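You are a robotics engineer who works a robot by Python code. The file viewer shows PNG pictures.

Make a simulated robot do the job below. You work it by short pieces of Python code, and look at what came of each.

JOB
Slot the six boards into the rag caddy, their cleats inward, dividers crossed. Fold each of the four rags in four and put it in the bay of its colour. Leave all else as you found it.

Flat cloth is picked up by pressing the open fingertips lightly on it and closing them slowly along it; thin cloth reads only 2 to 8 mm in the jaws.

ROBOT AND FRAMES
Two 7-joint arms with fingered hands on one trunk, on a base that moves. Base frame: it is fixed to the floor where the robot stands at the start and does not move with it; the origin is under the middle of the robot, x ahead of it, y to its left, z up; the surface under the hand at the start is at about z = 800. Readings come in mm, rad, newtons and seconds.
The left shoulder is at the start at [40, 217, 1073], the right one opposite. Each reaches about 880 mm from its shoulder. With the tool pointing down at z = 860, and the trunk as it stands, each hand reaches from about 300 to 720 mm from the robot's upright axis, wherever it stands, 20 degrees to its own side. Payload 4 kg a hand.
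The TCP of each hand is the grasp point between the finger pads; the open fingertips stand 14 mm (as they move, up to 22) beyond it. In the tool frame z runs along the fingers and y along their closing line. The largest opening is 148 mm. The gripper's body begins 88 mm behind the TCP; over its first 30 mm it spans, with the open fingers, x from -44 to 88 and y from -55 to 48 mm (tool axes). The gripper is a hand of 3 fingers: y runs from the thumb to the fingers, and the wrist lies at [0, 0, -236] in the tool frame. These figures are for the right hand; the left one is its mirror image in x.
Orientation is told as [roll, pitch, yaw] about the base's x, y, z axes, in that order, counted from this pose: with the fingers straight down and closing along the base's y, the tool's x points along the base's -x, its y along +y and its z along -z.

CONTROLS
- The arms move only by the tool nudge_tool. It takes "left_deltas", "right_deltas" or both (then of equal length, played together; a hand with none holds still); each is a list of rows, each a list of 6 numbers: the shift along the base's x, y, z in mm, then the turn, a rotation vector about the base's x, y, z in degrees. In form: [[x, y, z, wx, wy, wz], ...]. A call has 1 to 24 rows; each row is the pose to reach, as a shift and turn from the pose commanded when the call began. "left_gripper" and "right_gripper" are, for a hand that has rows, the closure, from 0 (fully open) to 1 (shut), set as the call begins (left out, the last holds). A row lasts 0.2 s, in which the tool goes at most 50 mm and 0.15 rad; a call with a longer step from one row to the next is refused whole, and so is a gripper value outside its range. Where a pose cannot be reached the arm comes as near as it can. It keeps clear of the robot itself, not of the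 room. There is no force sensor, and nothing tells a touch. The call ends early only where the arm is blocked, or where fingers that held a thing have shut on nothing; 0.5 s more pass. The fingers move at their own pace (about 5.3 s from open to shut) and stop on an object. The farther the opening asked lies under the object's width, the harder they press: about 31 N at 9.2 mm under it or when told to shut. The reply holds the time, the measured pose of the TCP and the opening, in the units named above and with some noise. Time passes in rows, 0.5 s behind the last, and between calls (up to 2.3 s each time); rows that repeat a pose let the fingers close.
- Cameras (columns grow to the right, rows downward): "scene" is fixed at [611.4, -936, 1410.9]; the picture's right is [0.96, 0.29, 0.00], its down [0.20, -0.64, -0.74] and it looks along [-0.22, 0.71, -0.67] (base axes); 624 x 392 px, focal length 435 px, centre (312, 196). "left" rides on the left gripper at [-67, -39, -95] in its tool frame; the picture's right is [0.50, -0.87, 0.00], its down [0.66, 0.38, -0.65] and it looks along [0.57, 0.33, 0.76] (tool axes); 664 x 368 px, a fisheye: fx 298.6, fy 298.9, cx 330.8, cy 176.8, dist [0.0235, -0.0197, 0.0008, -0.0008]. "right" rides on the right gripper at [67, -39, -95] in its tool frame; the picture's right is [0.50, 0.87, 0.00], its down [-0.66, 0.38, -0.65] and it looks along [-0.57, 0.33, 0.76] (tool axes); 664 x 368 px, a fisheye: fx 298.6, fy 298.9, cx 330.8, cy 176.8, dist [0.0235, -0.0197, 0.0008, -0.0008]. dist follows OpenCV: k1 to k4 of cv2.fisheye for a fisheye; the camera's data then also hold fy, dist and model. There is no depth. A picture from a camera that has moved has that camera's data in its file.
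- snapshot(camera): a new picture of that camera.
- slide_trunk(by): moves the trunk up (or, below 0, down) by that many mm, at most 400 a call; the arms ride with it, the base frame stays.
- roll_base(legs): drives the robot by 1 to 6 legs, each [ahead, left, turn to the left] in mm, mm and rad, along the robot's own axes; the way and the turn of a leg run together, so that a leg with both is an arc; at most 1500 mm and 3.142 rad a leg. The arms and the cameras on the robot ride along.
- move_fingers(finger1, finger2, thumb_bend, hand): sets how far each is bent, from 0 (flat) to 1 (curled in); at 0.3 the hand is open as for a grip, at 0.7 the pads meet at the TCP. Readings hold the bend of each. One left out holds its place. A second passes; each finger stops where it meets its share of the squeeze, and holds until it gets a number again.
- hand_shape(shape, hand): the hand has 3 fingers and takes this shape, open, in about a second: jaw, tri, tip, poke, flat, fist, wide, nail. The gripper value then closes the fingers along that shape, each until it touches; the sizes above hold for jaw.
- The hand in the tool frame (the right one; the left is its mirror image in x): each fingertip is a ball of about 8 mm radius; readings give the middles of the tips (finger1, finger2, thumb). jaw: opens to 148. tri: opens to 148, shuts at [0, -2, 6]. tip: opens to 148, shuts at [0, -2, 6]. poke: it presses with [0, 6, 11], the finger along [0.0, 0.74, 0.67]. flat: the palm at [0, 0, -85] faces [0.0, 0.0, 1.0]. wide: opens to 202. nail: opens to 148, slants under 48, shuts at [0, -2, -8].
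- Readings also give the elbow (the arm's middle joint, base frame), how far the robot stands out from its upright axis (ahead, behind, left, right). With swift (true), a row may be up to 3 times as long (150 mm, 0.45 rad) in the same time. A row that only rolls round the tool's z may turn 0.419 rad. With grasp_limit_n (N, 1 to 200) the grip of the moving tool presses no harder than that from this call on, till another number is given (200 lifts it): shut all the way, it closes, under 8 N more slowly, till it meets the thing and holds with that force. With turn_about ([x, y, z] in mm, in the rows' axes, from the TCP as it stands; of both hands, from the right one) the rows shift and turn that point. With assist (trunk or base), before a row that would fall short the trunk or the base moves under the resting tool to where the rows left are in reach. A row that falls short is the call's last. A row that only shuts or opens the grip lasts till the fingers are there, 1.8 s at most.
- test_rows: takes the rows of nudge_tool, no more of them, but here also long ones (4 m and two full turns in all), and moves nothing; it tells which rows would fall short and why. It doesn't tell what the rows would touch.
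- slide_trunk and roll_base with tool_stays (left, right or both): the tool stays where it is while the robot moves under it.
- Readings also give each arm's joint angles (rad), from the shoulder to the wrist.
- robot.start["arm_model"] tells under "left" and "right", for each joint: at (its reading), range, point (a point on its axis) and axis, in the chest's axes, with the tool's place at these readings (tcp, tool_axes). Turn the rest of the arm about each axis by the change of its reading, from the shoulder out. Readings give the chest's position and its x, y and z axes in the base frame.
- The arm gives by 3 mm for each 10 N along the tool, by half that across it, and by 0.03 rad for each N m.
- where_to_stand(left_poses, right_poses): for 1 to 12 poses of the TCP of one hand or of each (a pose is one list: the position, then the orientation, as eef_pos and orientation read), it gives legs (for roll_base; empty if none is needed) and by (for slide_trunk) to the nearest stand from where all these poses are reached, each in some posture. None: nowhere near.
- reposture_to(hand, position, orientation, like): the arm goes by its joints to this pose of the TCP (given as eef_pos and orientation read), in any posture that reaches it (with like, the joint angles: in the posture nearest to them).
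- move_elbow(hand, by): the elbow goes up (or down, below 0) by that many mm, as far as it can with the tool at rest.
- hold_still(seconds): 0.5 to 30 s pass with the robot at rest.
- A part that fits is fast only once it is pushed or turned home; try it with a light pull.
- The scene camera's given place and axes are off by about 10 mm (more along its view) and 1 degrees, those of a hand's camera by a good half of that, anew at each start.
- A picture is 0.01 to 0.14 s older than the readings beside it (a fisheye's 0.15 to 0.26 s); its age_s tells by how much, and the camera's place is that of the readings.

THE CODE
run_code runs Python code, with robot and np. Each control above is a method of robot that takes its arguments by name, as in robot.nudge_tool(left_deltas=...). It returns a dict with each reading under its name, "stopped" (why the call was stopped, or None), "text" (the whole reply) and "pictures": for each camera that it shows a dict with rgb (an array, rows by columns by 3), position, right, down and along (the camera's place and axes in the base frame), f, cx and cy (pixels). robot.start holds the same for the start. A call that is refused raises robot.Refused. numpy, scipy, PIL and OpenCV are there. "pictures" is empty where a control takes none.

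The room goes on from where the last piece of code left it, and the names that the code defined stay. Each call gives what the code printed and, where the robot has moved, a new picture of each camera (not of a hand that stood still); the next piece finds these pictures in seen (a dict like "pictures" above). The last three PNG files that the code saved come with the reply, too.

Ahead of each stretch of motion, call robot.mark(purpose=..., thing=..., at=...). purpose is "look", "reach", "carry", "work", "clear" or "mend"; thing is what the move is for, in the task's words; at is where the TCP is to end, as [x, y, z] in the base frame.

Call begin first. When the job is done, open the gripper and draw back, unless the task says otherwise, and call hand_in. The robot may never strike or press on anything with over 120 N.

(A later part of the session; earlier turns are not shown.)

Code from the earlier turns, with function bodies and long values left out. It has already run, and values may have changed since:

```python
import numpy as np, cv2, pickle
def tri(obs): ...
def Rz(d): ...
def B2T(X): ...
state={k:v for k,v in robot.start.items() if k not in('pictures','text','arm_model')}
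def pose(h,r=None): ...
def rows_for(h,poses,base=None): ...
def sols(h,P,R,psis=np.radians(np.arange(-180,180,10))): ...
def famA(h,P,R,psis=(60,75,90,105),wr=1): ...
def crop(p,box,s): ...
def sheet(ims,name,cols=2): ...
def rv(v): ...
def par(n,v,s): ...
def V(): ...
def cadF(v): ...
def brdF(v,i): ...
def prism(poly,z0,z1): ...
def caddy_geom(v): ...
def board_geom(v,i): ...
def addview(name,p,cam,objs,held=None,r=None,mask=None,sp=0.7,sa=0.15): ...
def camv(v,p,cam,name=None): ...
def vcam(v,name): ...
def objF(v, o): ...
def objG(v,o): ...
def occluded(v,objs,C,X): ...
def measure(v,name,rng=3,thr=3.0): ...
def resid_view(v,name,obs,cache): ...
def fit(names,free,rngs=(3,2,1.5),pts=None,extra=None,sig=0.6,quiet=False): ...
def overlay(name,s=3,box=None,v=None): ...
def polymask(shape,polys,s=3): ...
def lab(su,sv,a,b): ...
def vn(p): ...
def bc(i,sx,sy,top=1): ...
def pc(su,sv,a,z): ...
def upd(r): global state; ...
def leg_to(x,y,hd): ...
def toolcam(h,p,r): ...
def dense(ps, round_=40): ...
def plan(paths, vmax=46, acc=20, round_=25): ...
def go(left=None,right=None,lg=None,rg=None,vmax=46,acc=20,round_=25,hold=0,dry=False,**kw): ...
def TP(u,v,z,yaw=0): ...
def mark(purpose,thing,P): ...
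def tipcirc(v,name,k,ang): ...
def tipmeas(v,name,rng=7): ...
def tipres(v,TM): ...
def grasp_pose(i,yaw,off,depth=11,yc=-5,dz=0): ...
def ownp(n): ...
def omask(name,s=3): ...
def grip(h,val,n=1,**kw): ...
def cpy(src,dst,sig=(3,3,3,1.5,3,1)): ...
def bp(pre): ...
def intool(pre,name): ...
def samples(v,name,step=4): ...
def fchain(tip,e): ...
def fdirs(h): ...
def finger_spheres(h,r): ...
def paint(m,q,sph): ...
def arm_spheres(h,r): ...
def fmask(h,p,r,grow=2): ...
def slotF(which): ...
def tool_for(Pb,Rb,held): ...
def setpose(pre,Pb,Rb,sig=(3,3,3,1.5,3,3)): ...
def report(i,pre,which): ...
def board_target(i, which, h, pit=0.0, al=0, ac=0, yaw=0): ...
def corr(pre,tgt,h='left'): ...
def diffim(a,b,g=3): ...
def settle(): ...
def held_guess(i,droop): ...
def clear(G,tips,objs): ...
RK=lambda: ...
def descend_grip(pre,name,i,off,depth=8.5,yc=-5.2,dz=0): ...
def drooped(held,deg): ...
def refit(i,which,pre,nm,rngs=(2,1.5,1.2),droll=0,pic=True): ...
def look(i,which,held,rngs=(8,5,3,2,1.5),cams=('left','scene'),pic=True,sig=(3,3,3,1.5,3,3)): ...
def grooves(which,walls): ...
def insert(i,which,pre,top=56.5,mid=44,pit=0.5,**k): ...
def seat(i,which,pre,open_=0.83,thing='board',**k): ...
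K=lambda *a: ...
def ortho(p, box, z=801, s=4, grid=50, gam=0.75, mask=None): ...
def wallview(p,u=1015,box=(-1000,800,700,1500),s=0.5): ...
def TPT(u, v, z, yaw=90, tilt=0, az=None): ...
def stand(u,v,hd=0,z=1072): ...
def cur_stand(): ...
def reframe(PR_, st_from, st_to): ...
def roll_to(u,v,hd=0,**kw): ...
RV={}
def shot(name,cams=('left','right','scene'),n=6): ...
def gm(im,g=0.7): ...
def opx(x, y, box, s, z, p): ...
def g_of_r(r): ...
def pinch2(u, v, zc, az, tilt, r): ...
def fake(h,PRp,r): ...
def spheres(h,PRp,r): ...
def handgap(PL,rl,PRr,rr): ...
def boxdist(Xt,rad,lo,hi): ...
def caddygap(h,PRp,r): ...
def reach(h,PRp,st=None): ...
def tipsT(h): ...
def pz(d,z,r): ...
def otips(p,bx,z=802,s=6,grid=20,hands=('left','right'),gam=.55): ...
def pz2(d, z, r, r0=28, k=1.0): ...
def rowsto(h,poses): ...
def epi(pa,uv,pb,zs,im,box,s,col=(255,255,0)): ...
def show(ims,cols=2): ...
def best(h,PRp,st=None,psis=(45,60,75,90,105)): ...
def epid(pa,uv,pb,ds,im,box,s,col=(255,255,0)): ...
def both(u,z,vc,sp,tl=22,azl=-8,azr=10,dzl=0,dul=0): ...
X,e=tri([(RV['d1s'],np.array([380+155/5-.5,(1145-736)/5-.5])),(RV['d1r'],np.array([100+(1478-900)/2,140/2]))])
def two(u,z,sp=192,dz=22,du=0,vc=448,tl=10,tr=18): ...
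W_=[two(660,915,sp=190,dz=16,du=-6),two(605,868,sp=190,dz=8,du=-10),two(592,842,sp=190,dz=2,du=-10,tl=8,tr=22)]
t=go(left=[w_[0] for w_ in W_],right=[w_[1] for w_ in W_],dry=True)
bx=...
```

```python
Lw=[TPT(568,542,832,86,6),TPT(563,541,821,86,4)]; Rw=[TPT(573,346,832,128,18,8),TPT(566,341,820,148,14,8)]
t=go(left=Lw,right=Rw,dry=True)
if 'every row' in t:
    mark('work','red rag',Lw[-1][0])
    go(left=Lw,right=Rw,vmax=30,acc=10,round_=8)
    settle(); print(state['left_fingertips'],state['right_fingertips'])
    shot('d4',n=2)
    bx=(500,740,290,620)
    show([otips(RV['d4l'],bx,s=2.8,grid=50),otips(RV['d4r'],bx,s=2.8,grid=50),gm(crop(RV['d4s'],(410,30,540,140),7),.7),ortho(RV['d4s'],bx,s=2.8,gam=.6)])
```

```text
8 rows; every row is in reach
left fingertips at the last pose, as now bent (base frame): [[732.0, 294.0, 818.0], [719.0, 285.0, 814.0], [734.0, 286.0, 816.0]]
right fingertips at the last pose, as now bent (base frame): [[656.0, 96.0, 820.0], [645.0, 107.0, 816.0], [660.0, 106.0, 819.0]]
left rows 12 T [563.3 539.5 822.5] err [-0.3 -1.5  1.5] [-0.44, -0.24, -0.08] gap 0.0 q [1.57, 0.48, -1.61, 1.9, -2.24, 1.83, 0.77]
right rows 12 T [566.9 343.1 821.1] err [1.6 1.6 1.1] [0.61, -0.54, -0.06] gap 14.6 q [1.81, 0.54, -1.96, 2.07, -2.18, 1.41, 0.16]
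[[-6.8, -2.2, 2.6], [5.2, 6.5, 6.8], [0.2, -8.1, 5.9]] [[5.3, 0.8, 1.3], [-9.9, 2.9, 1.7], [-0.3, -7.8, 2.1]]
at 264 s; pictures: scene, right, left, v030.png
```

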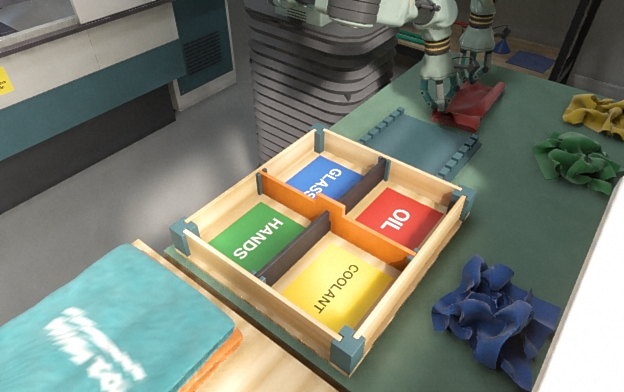

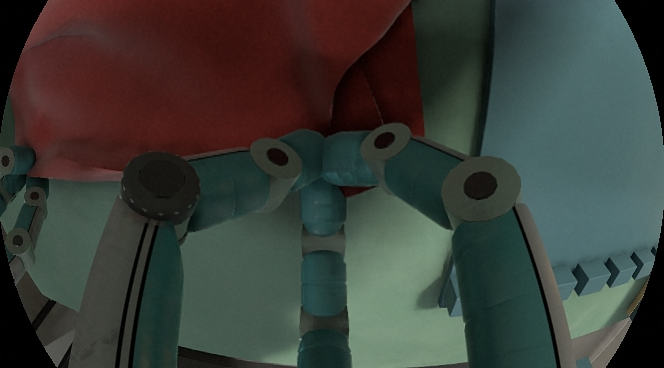

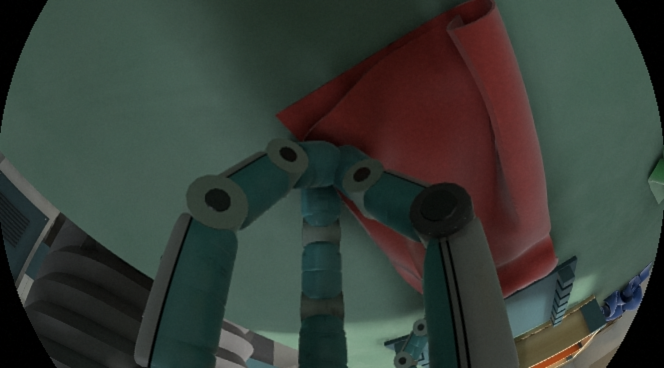

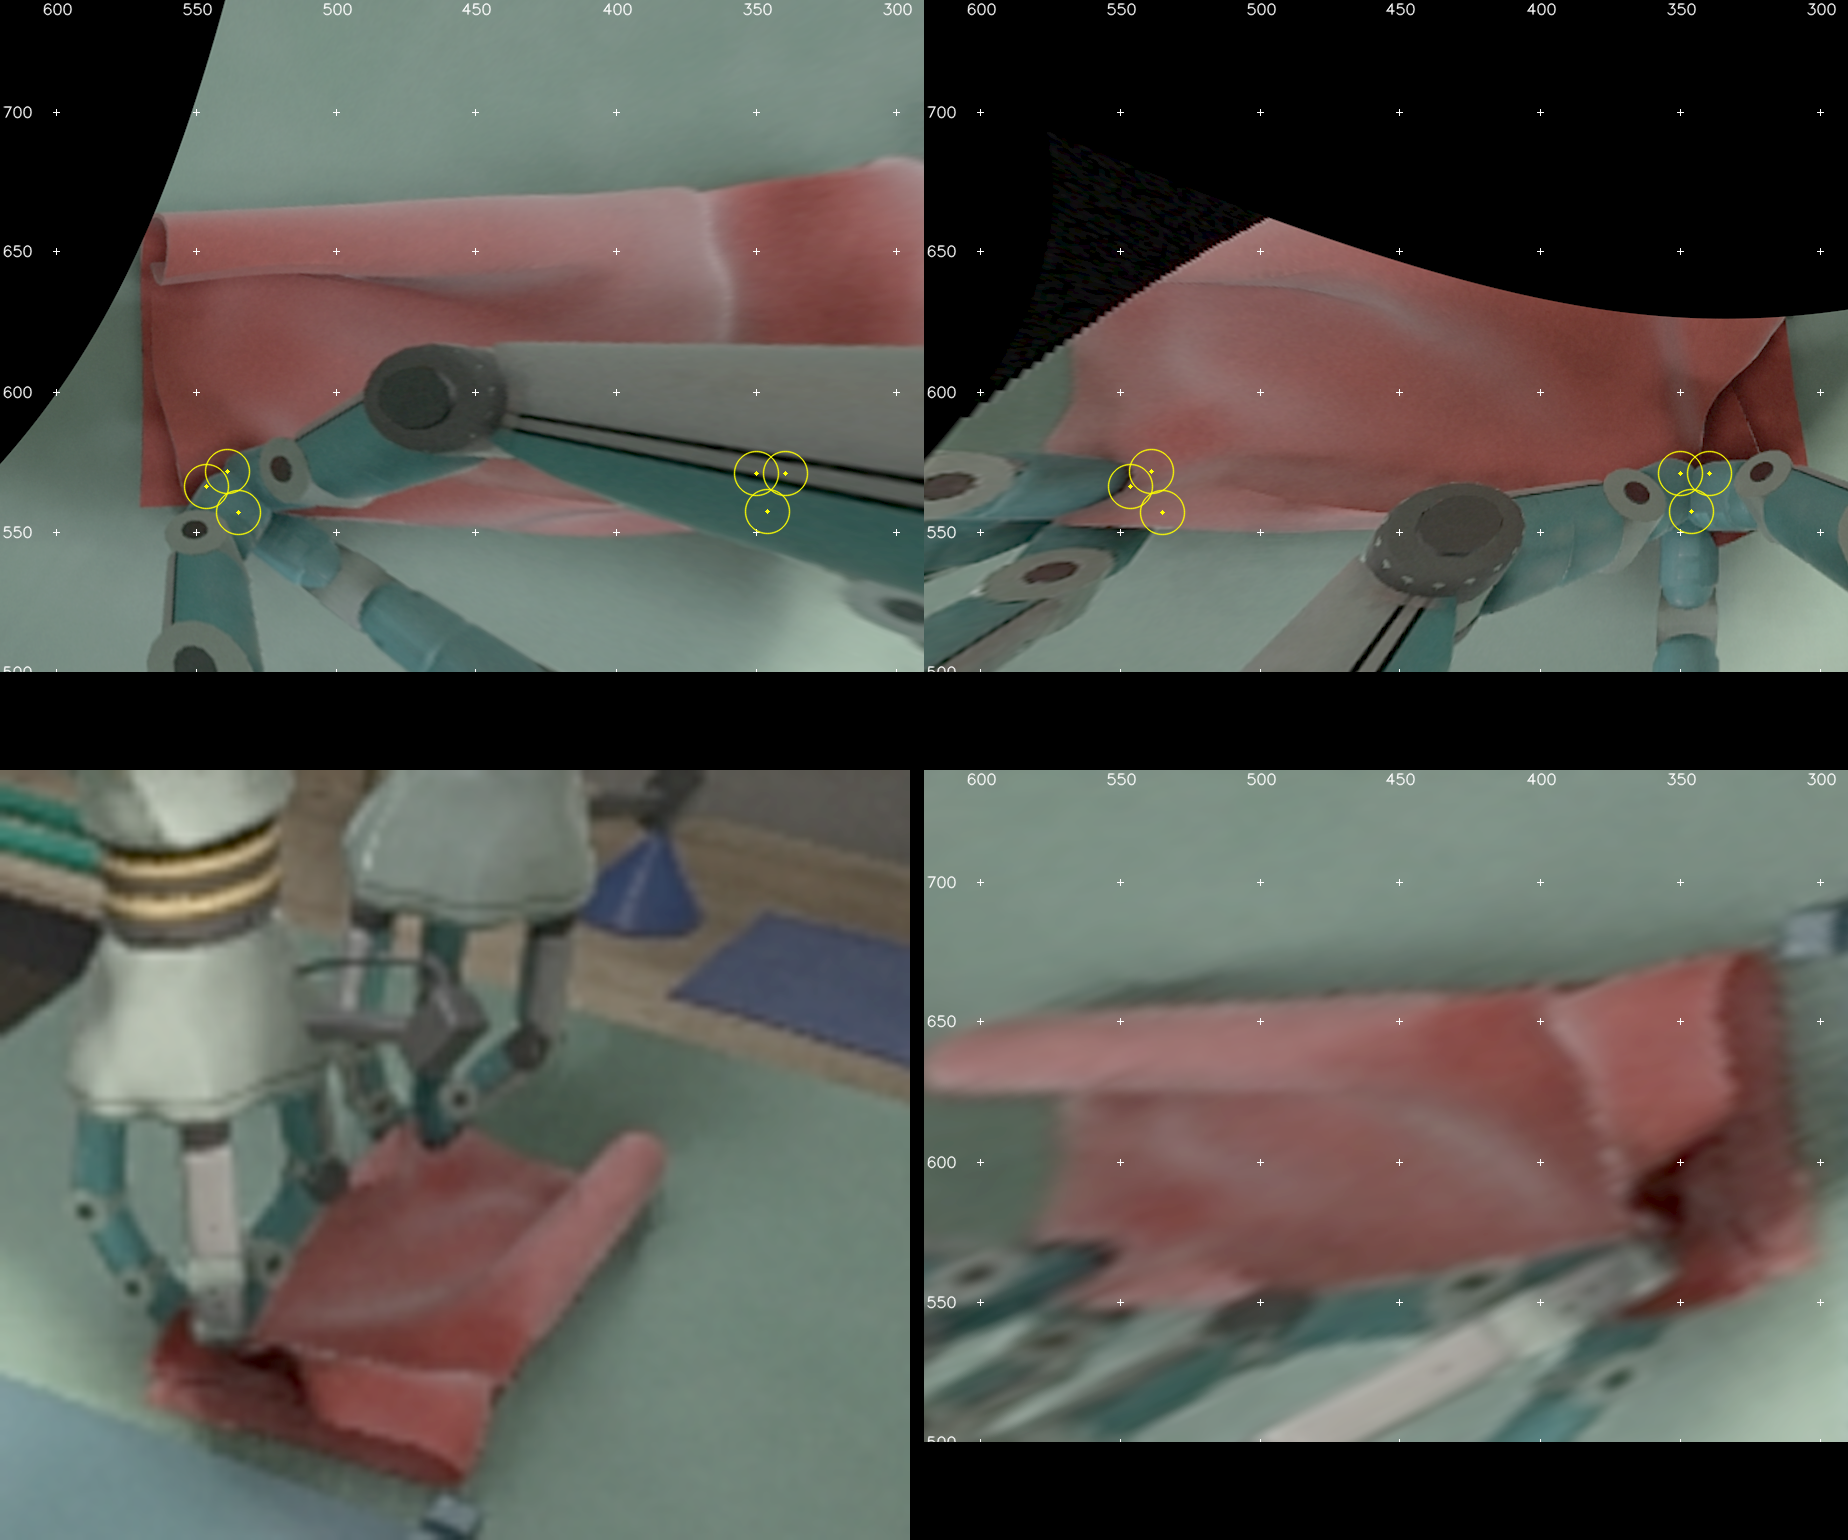

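```python
a=pose('left'); b=pose('right')
La=TPT(575,585,900,90,8); Ra=TPT(590,320,900,110,8,8)
mark('clear','red rag',La[0])
pl=plan({'left':[(a[0]+[0,0,3],a[1]),(a[0]+[0,0,30],a[1]),La],'right':[(b[0]+[0,0,3],b[1]),(b[0]+[0,0,30],b[1]),Ra]},vmax=24,acc=7,round_=12)
pre=lambda x:[(x[0]+[0,0,d],x[1]) for d in (0,0,0,0.5,1.5,3)]
r=upd(robot.nudge_tool(left_deltas=rows_for('left',pre(a)+pl['left']),right_deltas=rows_for('right',pre(b)+pl['right']),left_gripper=g_of_r(34),right_gripper=g_of_r(34)))
settle(); print(state['left_finger_gap'],state['right_finger_gap'])
shot('d5',n=3)
bx=(500,740,280,610)
show([ortho(RV['d5l'],bx,z=803,s=2.8,gam=.6),ortho(RV['d5r'],bx,z=803,s=2.8,gam=.6),gm(crop(RV['d5s'],(410,40,540,150),7),.7),ortho(RV['d5s'],bx,s=2.8,gam=.6)])
```

```text
52.6 52.8
at 269 s; pictures: scene, right, left, v031.png
```

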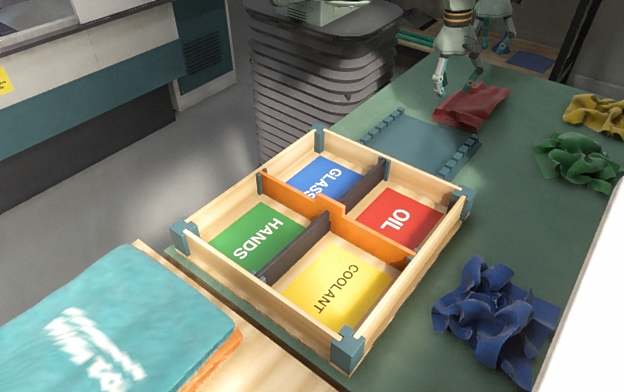

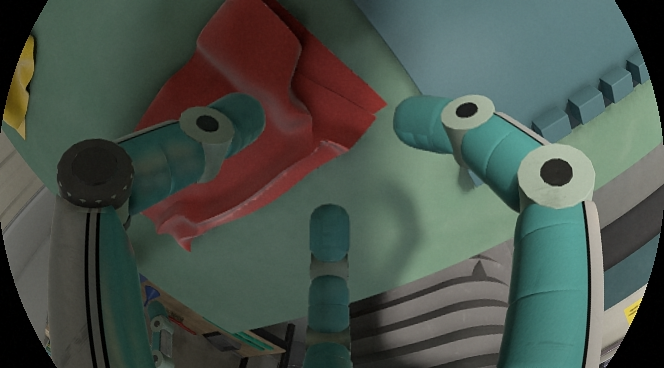

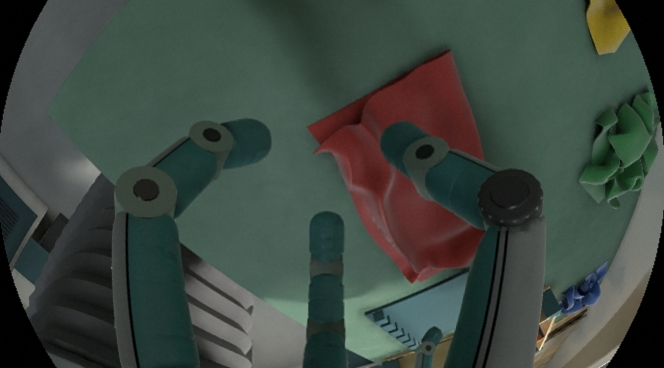

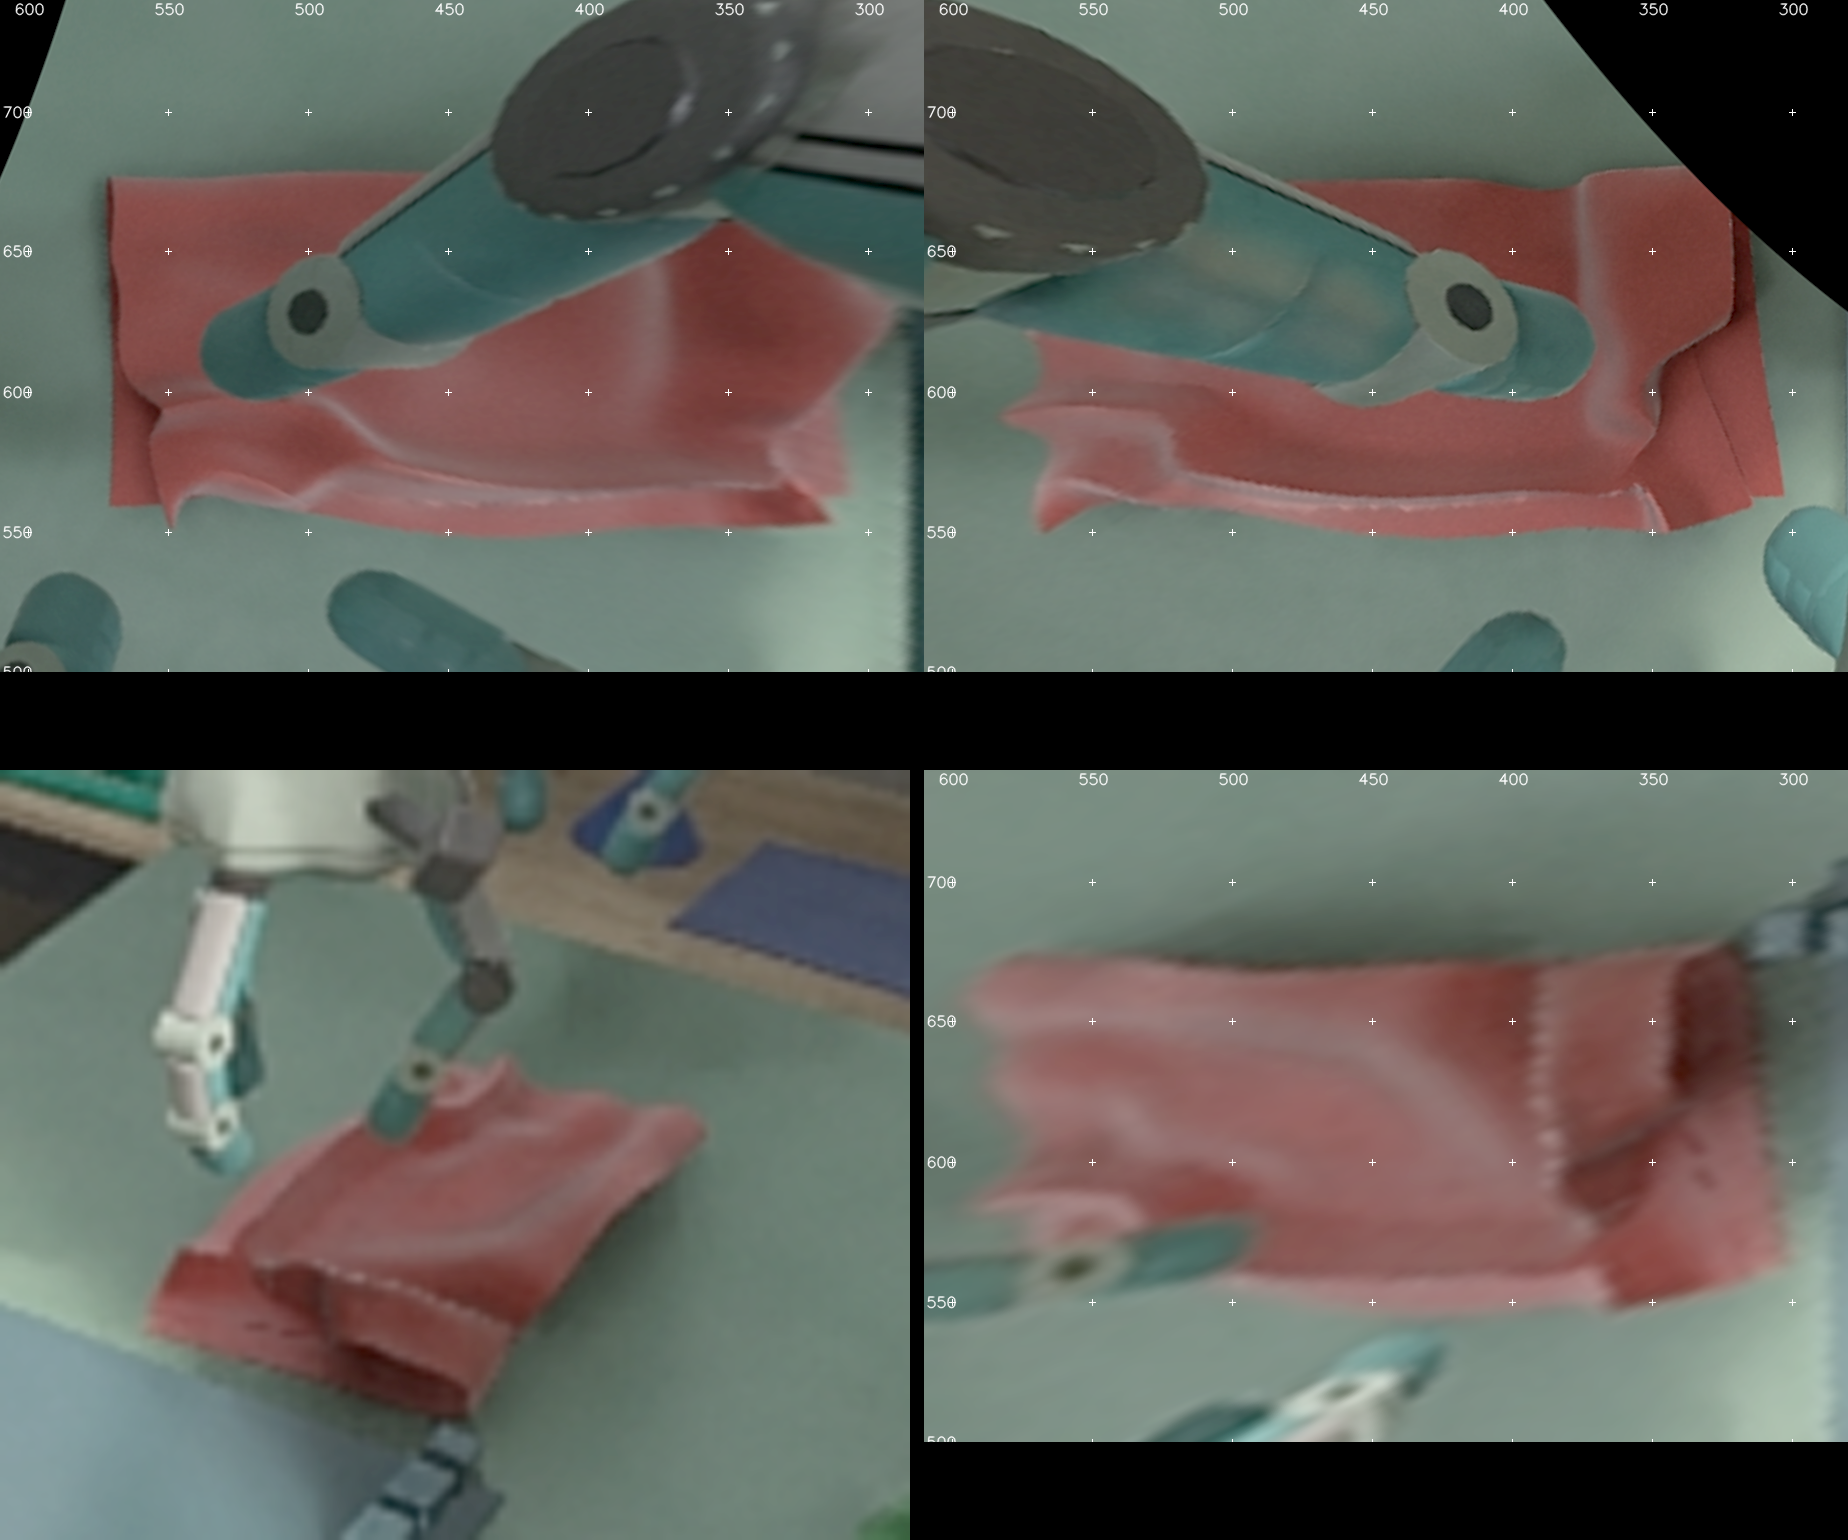

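```python
r_=34
tg=pinch2(616,567,810,-90,2,r_); print(B2T(tg[0]))
way=[(tg[0]+[0,0,35],Rz(8)@tg[1]),tg]
t=go(left=way,dry=True)
if 'every row' in t:
    mark('reach','red rag',tg[0])
    go(left=way,vmax=46,acc=10,round_=22); print(tipsT('left'),state['left_fingertips'])
    shot('d6',cams=('left','right'),n=1)
    bx=(540,700,470,610)
    show([otips(RV['d6l'],bx,s=5),gm(crop(RV['d6l'],(170,0,500,280),3),.55)])
```

```text
[616.  550.2 816.6]
13 rows; every row is in reach
left fingertips at the last pose, as now bent (base frame): [[813.0, 282.0, 810.0], [757.0, 304.0, 810.0], [766.0, 245.0, 812.0]]
left rows 15 T [616.3 549.7 817.2] err [ 0.1 -0.6  0.6] [0.21, -0.08, 0.03] gap 52.6 q [1.68, 0.43, -1.79, 1.6, -1.96, 1.63, -0.91]
[[645.9 567.1 811.3]
 [586.6 566.6 811.6]
 [615.9 515.4 812.3]] [[-29.6, 17.5, 5.4], [29.7, 17.0, 5.1], [0.4, -34.2, 6.0]]
scaled 0.96
at 273 s; pictures: scene, left, v032.png
```

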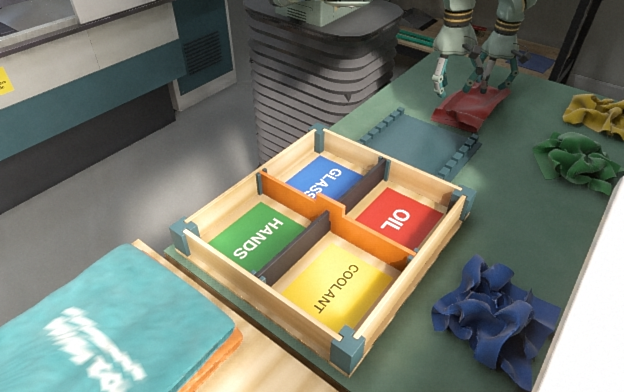

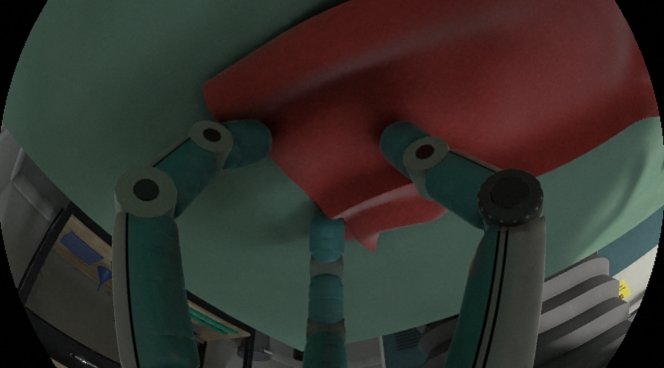

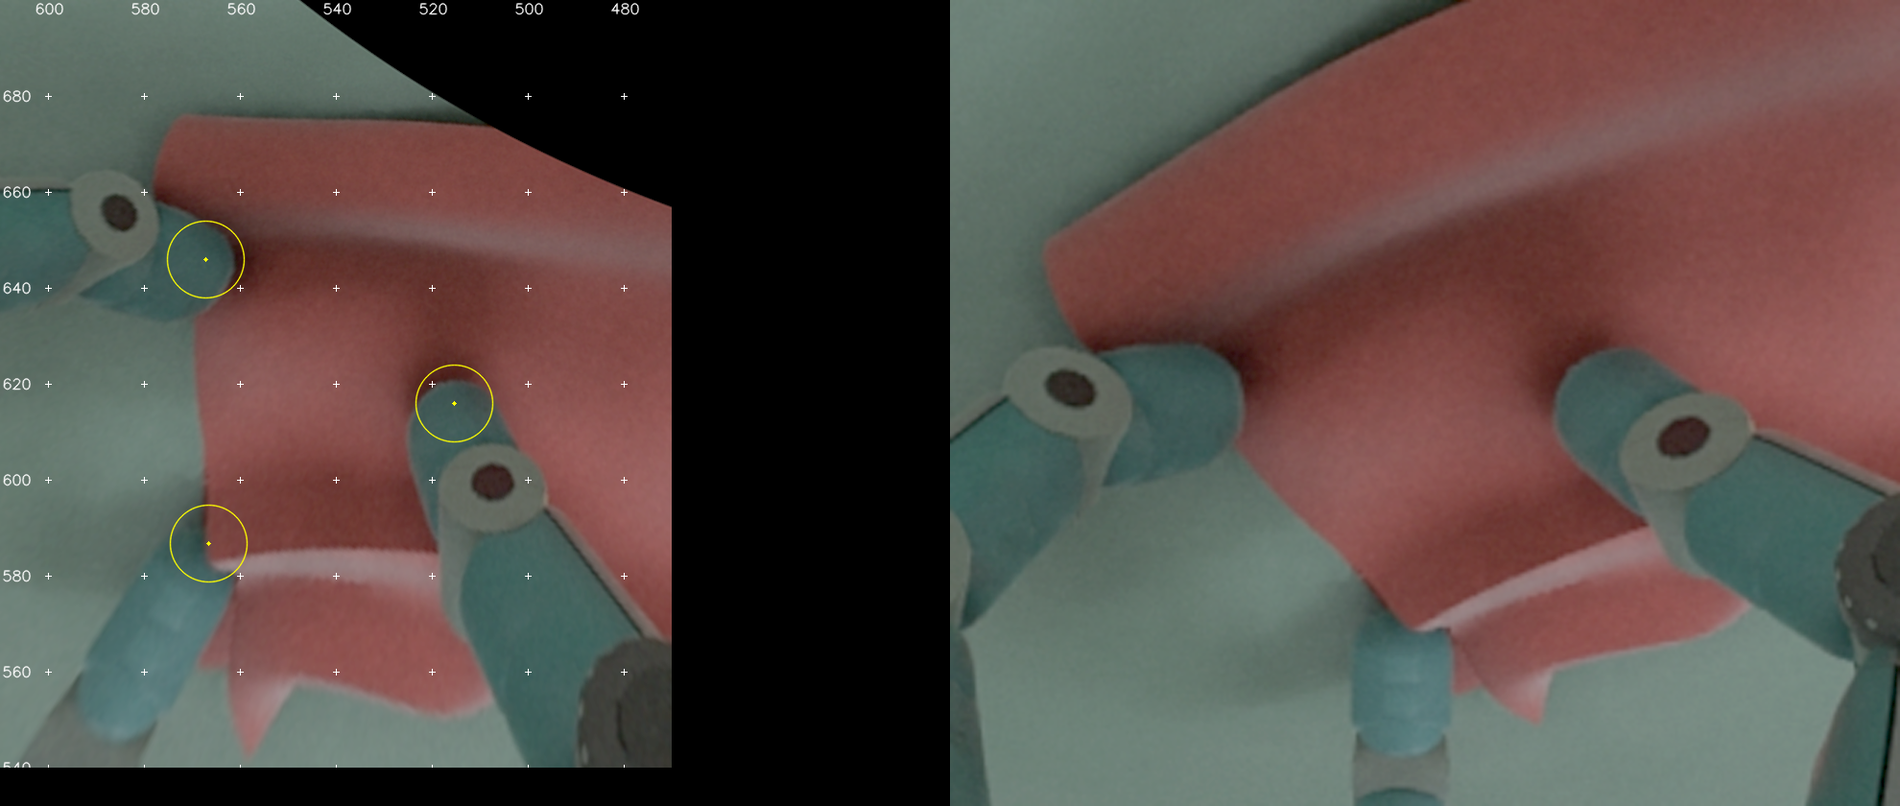

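```python
mark('work','red rag',state['left_eef_pos'])
r=upd(robot.nudge_tool(left_deltas=[[0,0,-0.8,0,0,0]]*10,left_gripper=1.0))
print(state['time'],state['left_finger_gap'],state['left_fingertips'],B2T(state['left_eef_pos']))
shot('d7',cams=('left','right'),n=1)
show([gm(crop(RV['d7l'],(170,0,500,280),3),.55),gm(crop(RV['d7r'],(100,150,260,300),5),.6)])
```

```text
277.1 0.0 [[-9.1, 6.3, 6.0], [7.7, 7.4, 6.6], [-0.1, -5.0, 7.3]] [616.1 549.7 818. ]
scaled 0.96
at 278 s; pictures: scene, left, v033.png
```

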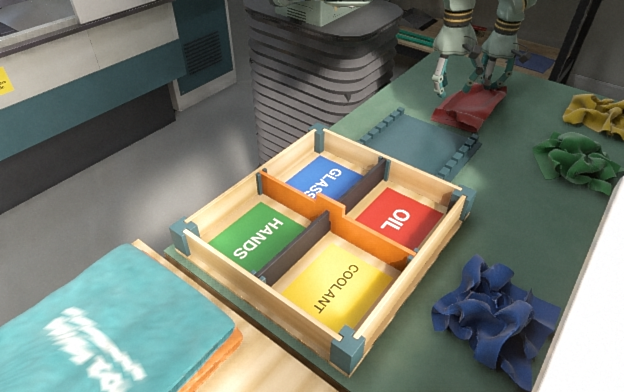

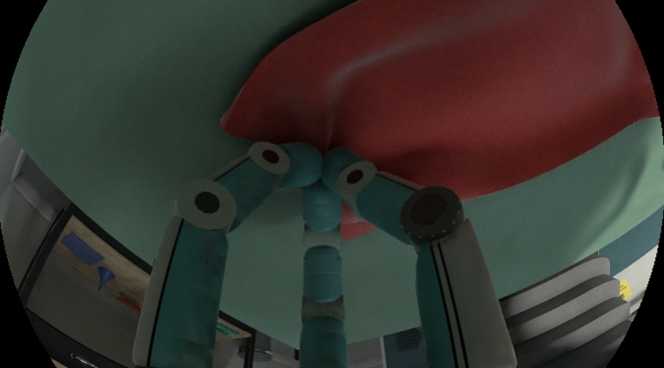

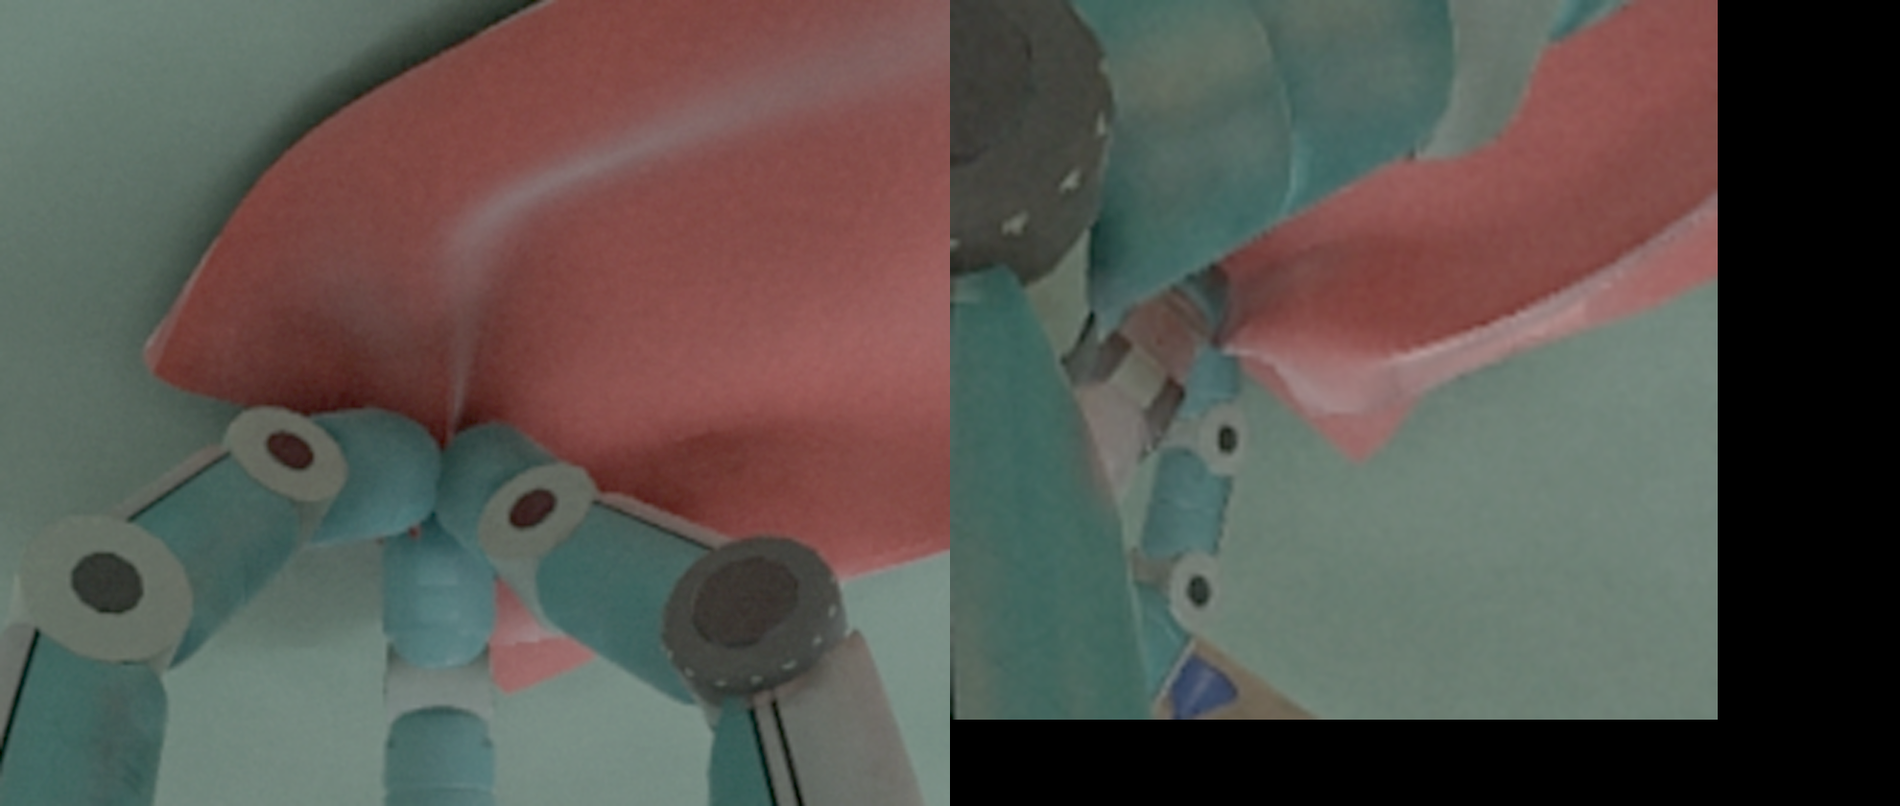

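```python
a=TPT(616,540,880,0,2)
mark('carry','red rag',a[0])
go(left=[a],vmax=14,acc=4)
print(state['left_fingertips'])
shot('d8',n=1)
show([gm(crop(RV['d8l'],(170,0,560,300),3),.55),gm(crop(RV['d8r'],(100,120,300,320),4),.6),gm(crop(RV['d8s'],(420,40,540,150),7),.7)])
```

```text
left rows 8 T [616.7 540.2 877.5] err [ 0.8 -0.1 -2.5] [0.21, -0.08, 0.15] gap 0.0 q [1.79, 0.41, -1.77, 1.58, -1.89, 1.72, -0.95]
[[-9.1, 6.3, 6.0], [6.6, 7.5, 7.4], [-0.1, -5.0, 7.3]]
scaled 0.812
at 281 s; pictures: scene, left, v034.png
```

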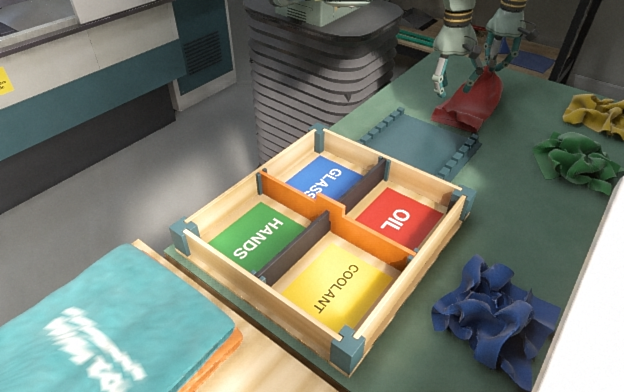

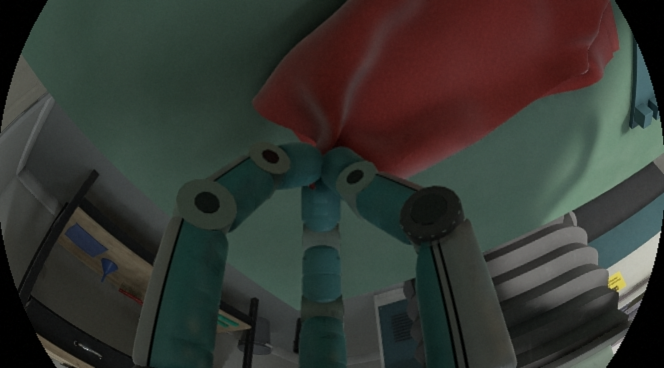

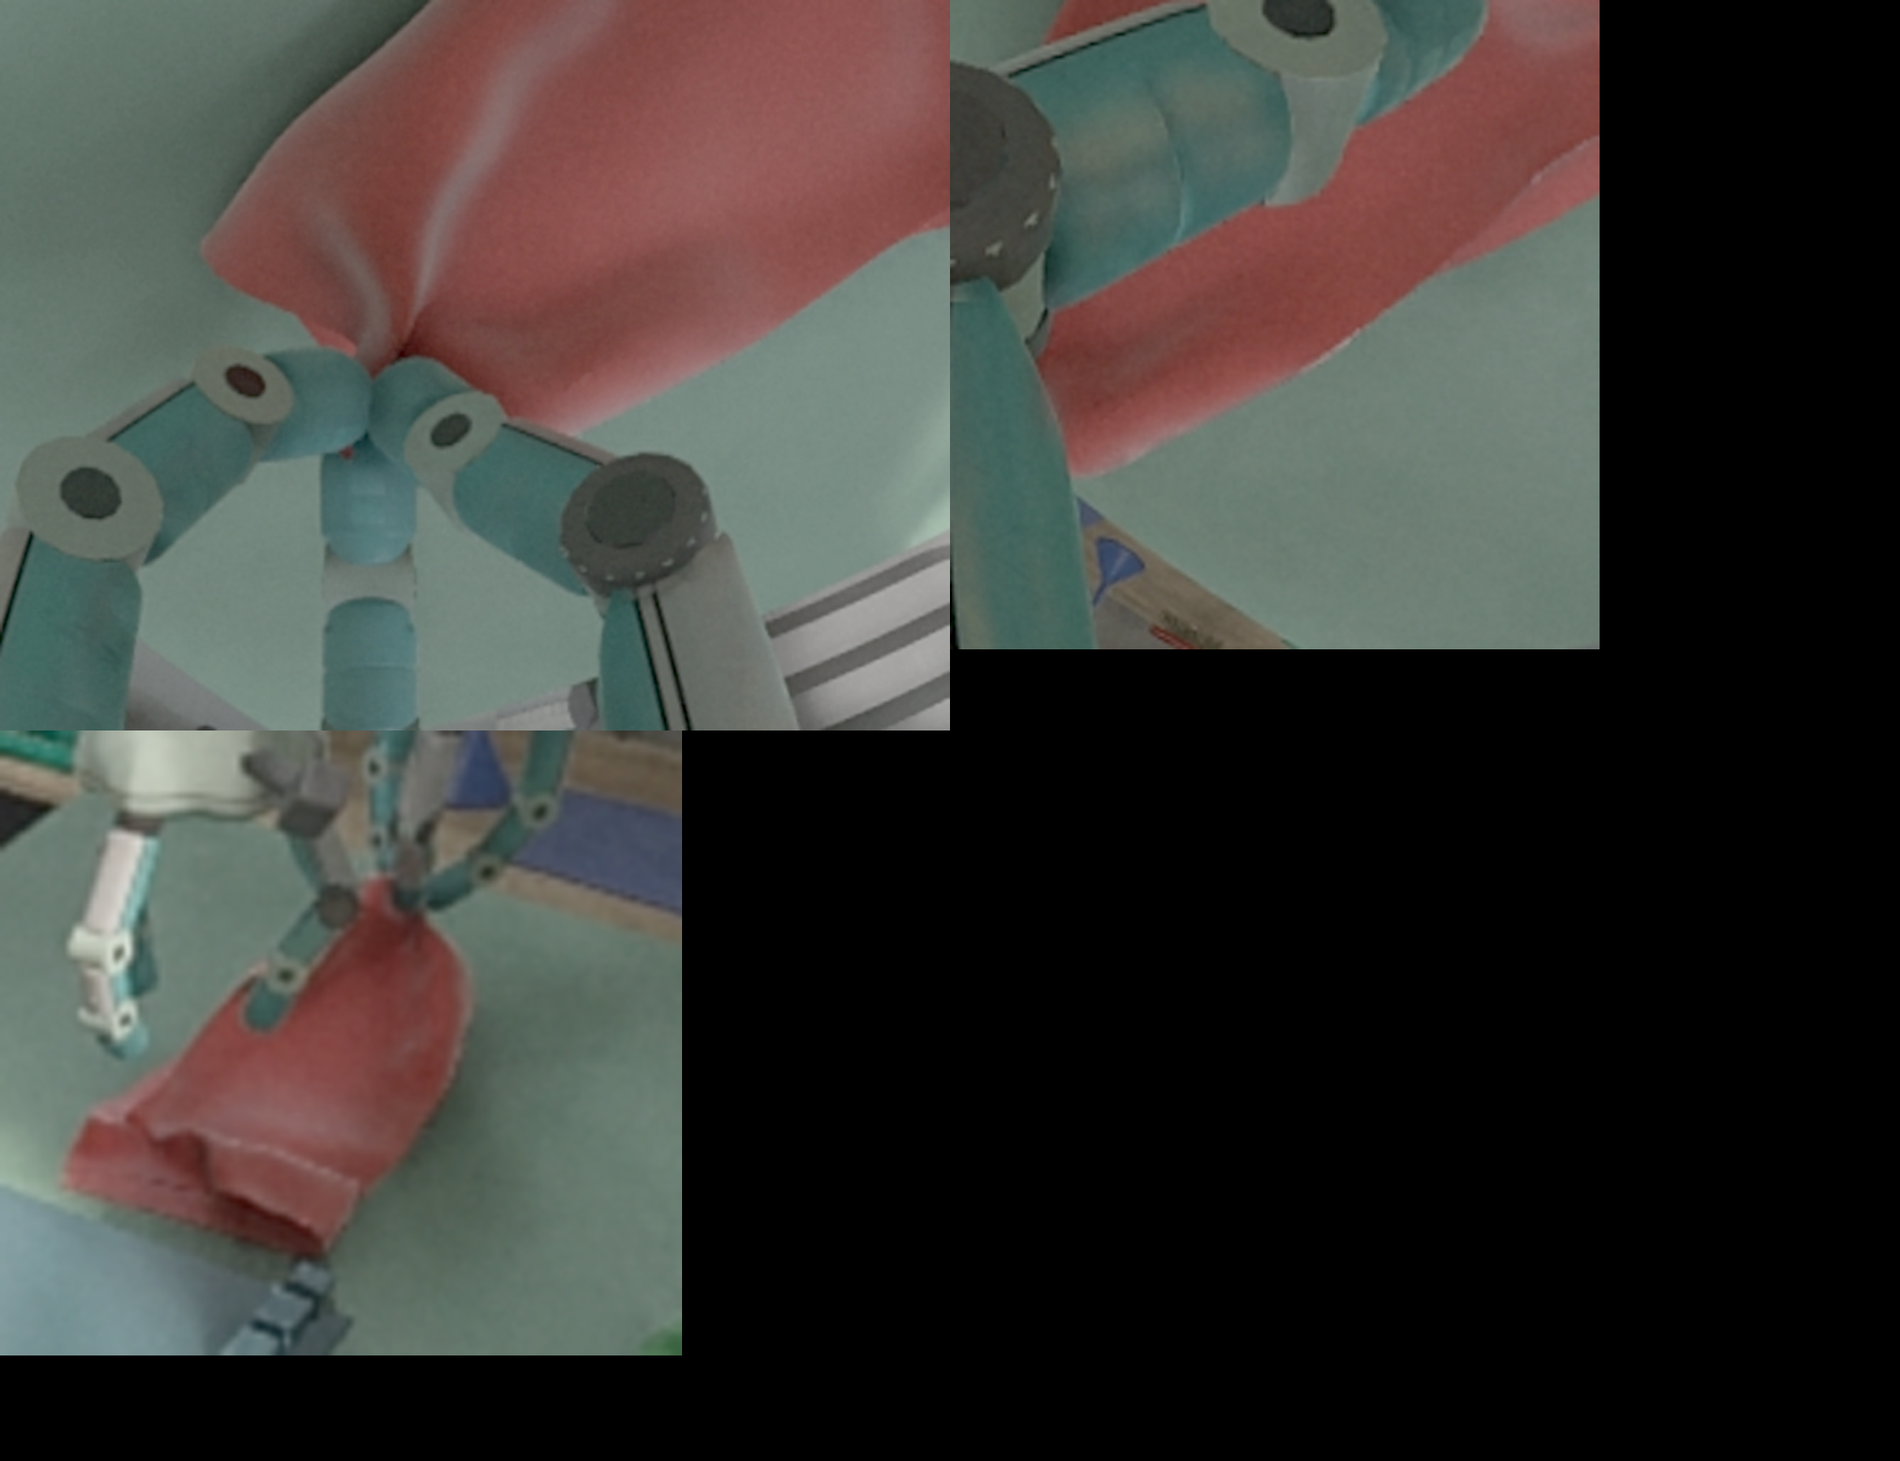

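```python
bx=(520,720,290,610)
show([ortho(RV['d8l'],bx,z=801,s=2.8,gam=.55),ortho(RV['d8r'],bx,z=801,s=2.8,gam=.55),ortho(RV['d8s'],bx,s=2.8,gam=.6),ortho(RV['d7r'],bx,z=801,s=2.8,gam=.55)])
```

```text
at 281 s; pictures: v035.png
```

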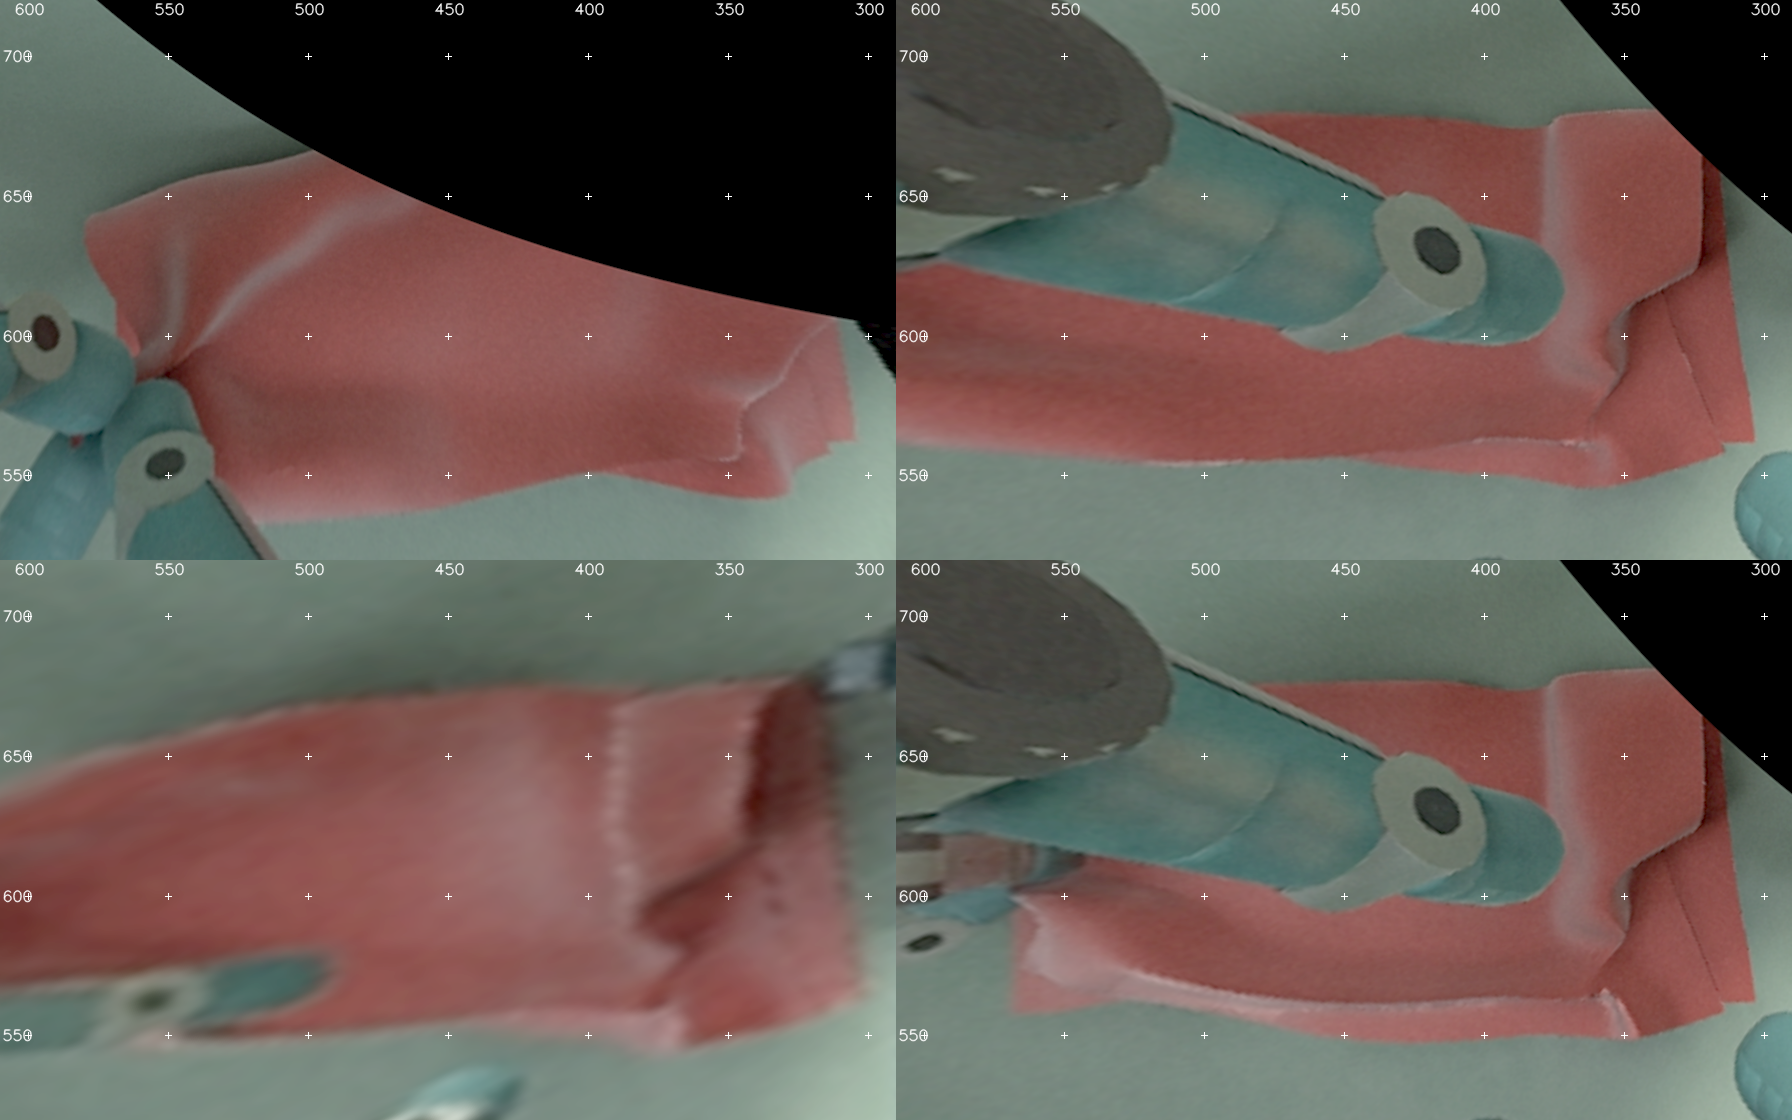

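```python
b=TPT(470,335,965,80,12,0)
t=go(right=[b],dry=True)
if 'every row' in t:
    mark('look','red rag',b[0])
    go(right=[b],vmax=36,acc=12)
    settle()
    shot('d9',cams=('right',),n=4)
    show([gm(crop(RV['d9r'],(60,40,400,330),3),.55),ortho(RV['d9r'],(500,720,400,640),z=801,s=3.5,gam=.55)])
```

```text
6 rows; every row is in reach
right fingertips at the last pose, as now bent (base frame): [[534.0, 117.0, 955.0], [564.0, 167.0, 957.0], [591.0, 115.0, 966.0]]
right rows 7 T [470.  335.  965.2] err [-0.   0.   0.2] [-0.33, 0.03, -0.09] gap 52.8 q [2.04, 0.59, -1.64, 2.3, -1.92, 1.8, 1.31]
scaled 0.931
at 286 s; pictures: scene, right, v036.png
```

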